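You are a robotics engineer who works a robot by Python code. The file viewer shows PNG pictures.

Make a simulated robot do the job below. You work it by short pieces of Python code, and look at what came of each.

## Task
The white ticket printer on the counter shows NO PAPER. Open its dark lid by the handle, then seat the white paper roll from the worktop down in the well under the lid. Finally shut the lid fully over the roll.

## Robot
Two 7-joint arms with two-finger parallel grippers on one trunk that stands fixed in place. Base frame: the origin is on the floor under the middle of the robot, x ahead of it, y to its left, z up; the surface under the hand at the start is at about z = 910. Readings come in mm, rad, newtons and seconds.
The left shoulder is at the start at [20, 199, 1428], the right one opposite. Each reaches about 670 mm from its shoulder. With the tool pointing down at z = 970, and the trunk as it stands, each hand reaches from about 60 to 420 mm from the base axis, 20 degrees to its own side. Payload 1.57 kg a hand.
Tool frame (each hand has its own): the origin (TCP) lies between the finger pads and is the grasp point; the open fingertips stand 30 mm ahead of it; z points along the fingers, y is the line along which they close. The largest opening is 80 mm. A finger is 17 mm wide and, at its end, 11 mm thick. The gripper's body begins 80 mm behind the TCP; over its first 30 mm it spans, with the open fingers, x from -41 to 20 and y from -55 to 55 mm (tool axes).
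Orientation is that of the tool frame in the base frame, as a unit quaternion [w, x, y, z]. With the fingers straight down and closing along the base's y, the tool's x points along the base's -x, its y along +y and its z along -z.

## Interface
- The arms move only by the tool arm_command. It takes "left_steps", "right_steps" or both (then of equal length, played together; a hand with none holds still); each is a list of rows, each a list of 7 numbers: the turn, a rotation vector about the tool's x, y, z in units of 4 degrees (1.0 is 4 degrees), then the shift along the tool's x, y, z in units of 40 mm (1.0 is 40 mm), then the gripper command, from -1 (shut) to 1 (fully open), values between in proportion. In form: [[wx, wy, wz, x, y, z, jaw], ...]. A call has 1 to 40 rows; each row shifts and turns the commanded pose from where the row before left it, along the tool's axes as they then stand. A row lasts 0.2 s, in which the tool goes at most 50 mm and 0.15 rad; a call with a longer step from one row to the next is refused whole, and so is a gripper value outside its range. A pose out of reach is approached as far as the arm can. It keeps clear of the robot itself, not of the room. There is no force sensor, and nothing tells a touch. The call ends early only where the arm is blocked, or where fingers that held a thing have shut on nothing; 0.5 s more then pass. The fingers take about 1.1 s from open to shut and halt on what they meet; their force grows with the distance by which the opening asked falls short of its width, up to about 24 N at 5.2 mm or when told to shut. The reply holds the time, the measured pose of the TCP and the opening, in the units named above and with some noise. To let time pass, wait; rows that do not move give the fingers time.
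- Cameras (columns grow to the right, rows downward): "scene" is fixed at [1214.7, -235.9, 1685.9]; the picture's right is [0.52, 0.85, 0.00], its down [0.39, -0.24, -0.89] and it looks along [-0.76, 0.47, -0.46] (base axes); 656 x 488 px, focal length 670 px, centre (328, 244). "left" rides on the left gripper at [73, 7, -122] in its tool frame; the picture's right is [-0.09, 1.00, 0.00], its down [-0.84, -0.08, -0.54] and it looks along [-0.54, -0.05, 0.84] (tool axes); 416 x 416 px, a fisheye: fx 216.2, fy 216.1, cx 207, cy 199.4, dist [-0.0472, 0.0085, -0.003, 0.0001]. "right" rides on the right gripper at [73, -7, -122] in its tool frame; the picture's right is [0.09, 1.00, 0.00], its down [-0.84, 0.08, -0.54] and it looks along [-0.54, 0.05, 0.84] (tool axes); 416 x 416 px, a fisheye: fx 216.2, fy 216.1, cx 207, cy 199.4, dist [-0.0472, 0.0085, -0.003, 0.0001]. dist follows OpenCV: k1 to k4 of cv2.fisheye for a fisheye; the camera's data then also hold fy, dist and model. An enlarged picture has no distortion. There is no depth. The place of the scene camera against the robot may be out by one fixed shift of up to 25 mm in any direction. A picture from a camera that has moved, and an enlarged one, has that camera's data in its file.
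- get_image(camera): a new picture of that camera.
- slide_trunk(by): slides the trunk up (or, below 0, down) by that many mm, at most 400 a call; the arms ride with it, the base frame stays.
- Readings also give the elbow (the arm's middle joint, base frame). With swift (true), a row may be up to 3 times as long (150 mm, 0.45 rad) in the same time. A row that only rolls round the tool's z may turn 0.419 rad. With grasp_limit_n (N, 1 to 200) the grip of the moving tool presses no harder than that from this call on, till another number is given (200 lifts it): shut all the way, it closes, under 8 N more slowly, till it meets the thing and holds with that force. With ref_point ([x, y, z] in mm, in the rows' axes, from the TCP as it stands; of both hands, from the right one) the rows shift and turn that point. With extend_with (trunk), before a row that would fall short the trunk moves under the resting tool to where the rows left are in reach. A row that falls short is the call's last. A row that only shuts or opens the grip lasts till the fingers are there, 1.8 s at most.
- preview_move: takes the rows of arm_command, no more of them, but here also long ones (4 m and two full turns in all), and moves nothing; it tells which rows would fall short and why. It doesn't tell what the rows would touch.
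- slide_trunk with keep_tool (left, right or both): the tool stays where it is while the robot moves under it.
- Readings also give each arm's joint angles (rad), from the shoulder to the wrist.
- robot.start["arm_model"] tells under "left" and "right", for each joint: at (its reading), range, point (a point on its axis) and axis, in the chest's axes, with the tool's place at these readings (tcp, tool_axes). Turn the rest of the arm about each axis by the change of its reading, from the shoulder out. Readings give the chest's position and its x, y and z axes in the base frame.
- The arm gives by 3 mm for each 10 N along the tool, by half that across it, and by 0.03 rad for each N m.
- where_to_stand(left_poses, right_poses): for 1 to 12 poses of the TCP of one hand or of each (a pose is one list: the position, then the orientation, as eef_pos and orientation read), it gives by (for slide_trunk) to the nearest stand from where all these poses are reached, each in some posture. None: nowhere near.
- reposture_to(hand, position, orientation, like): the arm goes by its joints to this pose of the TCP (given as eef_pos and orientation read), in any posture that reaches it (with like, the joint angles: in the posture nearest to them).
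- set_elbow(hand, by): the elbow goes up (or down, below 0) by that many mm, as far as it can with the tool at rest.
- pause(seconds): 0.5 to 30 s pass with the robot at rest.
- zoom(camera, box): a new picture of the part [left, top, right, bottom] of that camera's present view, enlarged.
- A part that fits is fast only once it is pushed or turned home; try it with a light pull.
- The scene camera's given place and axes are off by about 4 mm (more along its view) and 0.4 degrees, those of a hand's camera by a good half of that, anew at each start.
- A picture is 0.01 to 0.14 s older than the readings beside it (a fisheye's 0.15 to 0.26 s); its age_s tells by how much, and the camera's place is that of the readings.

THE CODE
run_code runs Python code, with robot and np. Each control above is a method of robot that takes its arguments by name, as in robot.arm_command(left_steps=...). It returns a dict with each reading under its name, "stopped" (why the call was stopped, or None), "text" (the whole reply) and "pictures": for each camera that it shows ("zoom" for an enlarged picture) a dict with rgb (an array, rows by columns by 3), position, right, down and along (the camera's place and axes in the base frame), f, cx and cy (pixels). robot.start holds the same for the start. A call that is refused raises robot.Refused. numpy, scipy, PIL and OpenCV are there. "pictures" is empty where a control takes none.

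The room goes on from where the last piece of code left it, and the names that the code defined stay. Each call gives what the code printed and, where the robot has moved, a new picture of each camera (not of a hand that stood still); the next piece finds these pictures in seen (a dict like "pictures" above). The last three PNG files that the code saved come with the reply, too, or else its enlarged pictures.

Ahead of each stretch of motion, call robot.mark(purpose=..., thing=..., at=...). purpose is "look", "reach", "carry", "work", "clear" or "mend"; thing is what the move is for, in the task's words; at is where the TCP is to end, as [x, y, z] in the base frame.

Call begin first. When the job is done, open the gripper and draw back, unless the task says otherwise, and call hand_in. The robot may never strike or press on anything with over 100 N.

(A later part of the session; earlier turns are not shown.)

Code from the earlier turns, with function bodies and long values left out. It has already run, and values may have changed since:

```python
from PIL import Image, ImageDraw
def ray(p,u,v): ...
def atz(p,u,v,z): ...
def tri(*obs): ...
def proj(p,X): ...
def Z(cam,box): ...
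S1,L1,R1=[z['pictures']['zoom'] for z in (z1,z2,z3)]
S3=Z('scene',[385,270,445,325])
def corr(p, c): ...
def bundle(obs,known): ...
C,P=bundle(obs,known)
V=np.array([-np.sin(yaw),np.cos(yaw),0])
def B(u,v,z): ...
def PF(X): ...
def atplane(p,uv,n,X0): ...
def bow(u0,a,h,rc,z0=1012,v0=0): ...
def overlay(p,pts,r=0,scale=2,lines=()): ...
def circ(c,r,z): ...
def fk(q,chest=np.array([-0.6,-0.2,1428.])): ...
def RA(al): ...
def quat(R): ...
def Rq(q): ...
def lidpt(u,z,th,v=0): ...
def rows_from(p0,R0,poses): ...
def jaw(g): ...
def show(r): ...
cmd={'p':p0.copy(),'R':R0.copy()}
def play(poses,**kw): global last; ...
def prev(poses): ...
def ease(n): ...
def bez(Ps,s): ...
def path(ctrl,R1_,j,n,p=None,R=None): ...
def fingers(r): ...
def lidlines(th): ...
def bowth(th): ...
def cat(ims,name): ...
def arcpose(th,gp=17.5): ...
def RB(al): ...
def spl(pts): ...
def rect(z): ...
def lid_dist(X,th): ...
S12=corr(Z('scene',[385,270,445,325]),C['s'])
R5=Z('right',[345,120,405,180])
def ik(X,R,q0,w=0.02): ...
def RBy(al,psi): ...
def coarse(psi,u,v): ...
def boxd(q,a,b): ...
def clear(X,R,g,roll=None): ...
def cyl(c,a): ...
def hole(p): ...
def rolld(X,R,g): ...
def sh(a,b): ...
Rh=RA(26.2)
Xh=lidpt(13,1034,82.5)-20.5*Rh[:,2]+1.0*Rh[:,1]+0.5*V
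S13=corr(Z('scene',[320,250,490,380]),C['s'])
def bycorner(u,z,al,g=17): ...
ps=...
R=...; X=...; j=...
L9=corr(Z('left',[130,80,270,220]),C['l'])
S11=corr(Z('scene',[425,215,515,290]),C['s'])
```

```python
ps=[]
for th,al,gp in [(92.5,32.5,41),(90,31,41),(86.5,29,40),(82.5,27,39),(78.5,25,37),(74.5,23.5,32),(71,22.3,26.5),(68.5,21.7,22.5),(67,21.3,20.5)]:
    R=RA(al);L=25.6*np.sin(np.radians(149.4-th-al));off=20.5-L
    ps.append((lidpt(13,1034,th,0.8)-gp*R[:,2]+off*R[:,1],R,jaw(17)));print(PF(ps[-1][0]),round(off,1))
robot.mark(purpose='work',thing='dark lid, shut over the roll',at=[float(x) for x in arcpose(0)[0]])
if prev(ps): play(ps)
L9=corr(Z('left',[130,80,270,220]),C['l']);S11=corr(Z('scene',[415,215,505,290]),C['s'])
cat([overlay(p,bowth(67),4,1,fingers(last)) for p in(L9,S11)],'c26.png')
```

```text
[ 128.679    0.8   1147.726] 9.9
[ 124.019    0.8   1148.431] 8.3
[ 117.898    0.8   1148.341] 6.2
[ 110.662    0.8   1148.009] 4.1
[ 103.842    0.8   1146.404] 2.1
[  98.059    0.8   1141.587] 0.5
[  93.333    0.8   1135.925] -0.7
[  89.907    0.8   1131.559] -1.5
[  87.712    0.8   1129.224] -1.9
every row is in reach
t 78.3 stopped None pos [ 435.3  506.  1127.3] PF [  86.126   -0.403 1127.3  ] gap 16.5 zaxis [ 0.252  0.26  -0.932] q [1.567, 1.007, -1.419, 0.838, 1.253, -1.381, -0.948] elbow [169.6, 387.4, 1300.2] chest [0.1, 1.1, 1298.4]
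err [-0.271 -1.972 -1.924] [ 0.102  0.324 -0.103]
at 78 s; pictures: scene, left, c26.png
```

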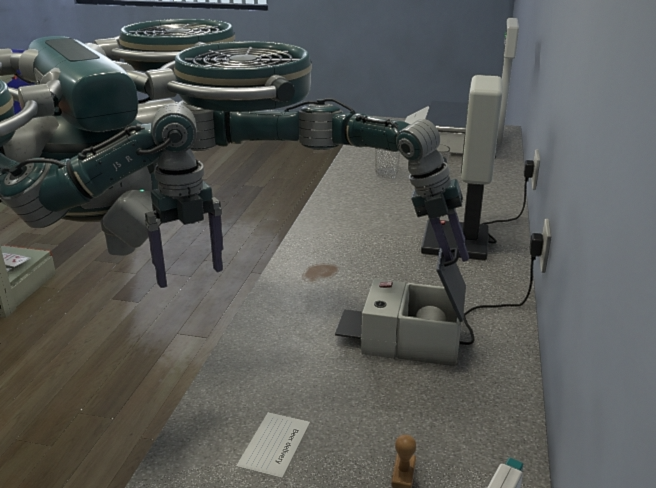

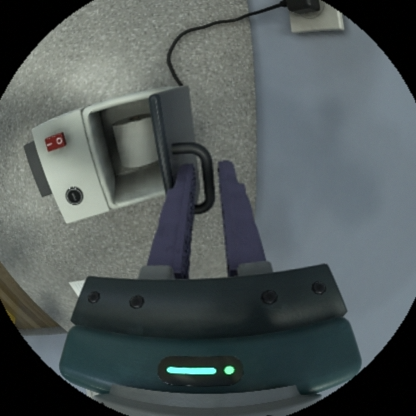

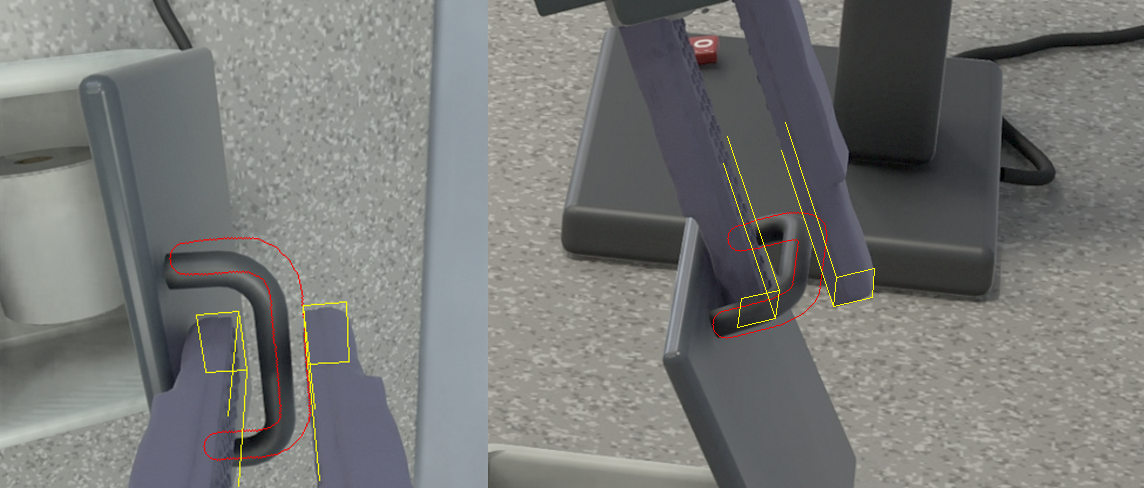

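```python
robot.mark(purpose='work',thing='dark lid, shut over the roll',at=[float(x) for x in arcpose(0,16.5)[0]])
ps=[(cmd['p'].copy(),cmd['R'].copy(),-1.0)]
for s in ease(13):
    X,R,j=arcpose(66*(1-s),20-1.5*s);ps.append((X+0.5*V,R,j))
X,R,j=arcpose(0,16.5);ps.append((X+0.5*V,R,j))
if prev(ps): play(ps,grasp_limit_n=14)
S12=corr(Z('scene',[385,270,445,325]),C['s']);R5=Z('right',[345,120,405,180])
cat([overlay(S3,[],0,1),overlay(S12,[],0,1,lidlines(0)),overlay(R5,[],0,1).rotate(147,Image.BICUBIC)],'c27.png')
```

```text
every row is in reach
t 82.3 stopped None pos [ 378.8  449.6 1053.7] PF [   6.293   -0.333 1053.7  ] gap 7.2 zaxis [ 0.22   0.219 -0.951] q [1.333, 1.276, -1.449, 1.475, 1.243, -1.288, -0.529] elbow [108.7, 419.3, 1278.9] chest [0.4, 1.9, 1298.6]
err [-0.548 -1.726  4.008] [-0.094 -0.039 -0.391]
at 82 s; pictures: scene, left, c27.png
```

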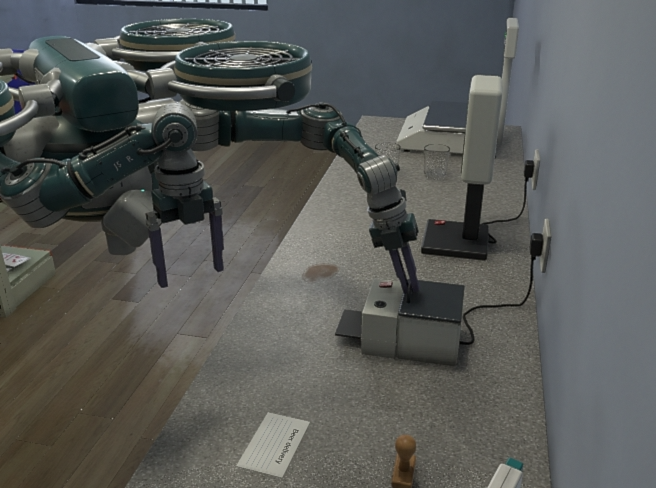

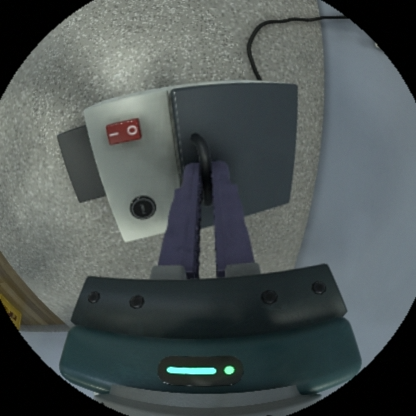

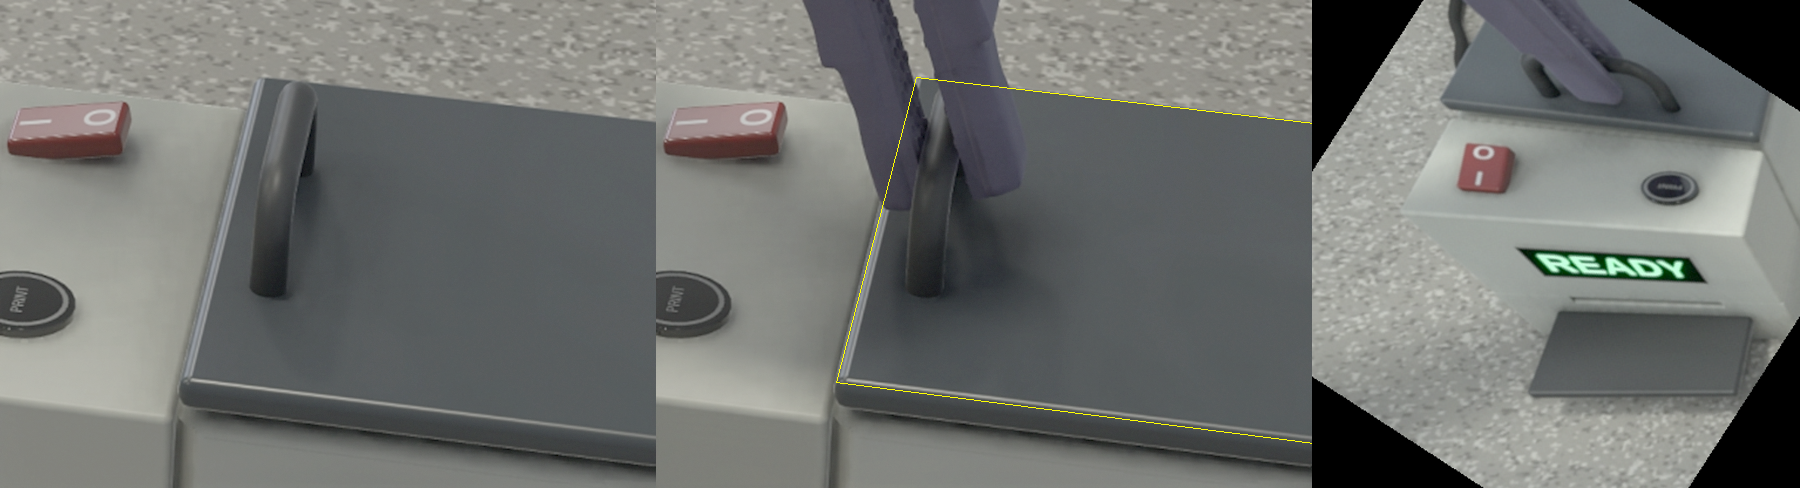

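```python
X,R=cmd['p'].copy(),cmd['R'].copy();X1=X-2.5*R[:,2];X2=X-115*R[:,2]
robot.mark(purpose='clear',thing='handle of the dark lid',at=[float(x) for x in X2])
ps=[(X1,R,jaw(21)),(X1,R,jaw(21)),(X1,R,jaw(21))]+[(p,Rm,jaw(21) if i<2 else 1.0) for i,(p,Rm,_) in enumerate(path([X2],R,1.0,8,X1,R))]
if prev(ps): play(ps)
S12=Z('scene',[385,270,445,325]);R5=Z('right',[345,120,405,180])
cat([overlay(S3,[],0,1),overlay(S12,[],0,1),overlay(R5,[],0,1).rotate(147,Image.BICUBIC)],'c28.png')
```

```text
every row is in reach
t 84.9 stopped None pos [ 352.9  422.5 1158.6] PF [ -31.183   -1.181 1158.6  ] gap 79.8 zaxis [ 0.215  0.217 -0.952] q [1.587, 1.349, -1.349, 1.695, 1.321, -1.669, -0.478] elbow [94.7, 425.7, 1307.9] chest [0.6, -0.2, 1300.0]
err [-1.32  -3.697 -0.464] [ 0.201  0.084 -0.372]
at 85 s; pictures: scene, left, c28.png
```

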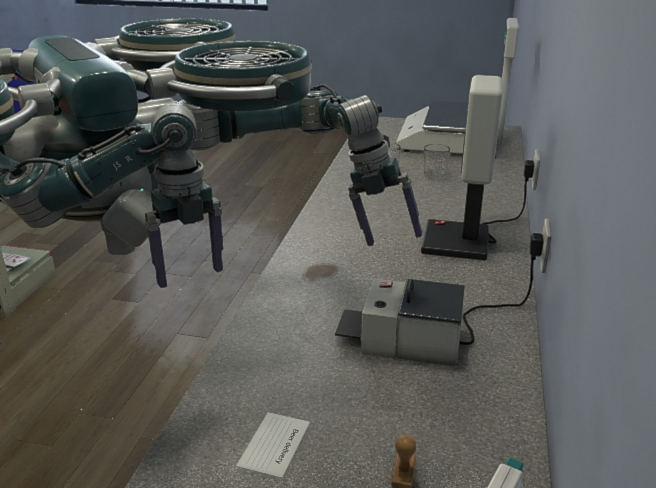

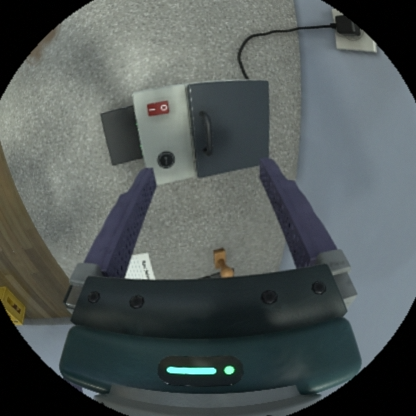

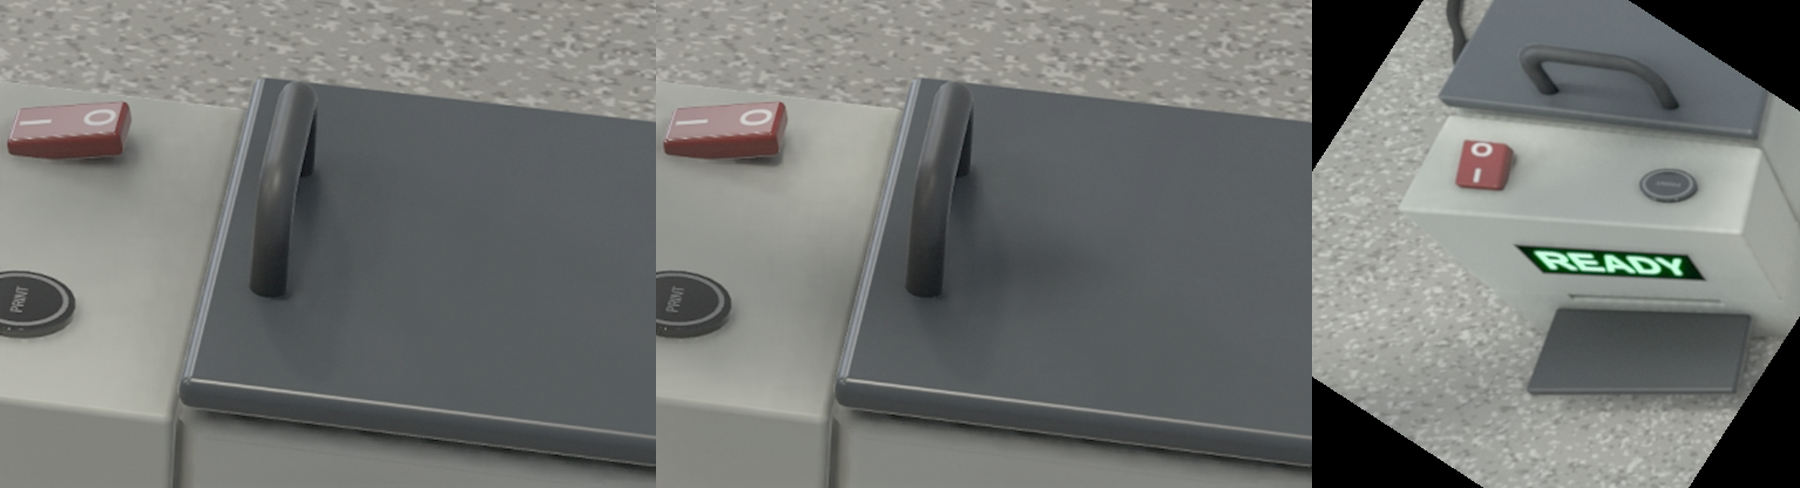

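Request:
hand_in()

```text
Handed in.
```

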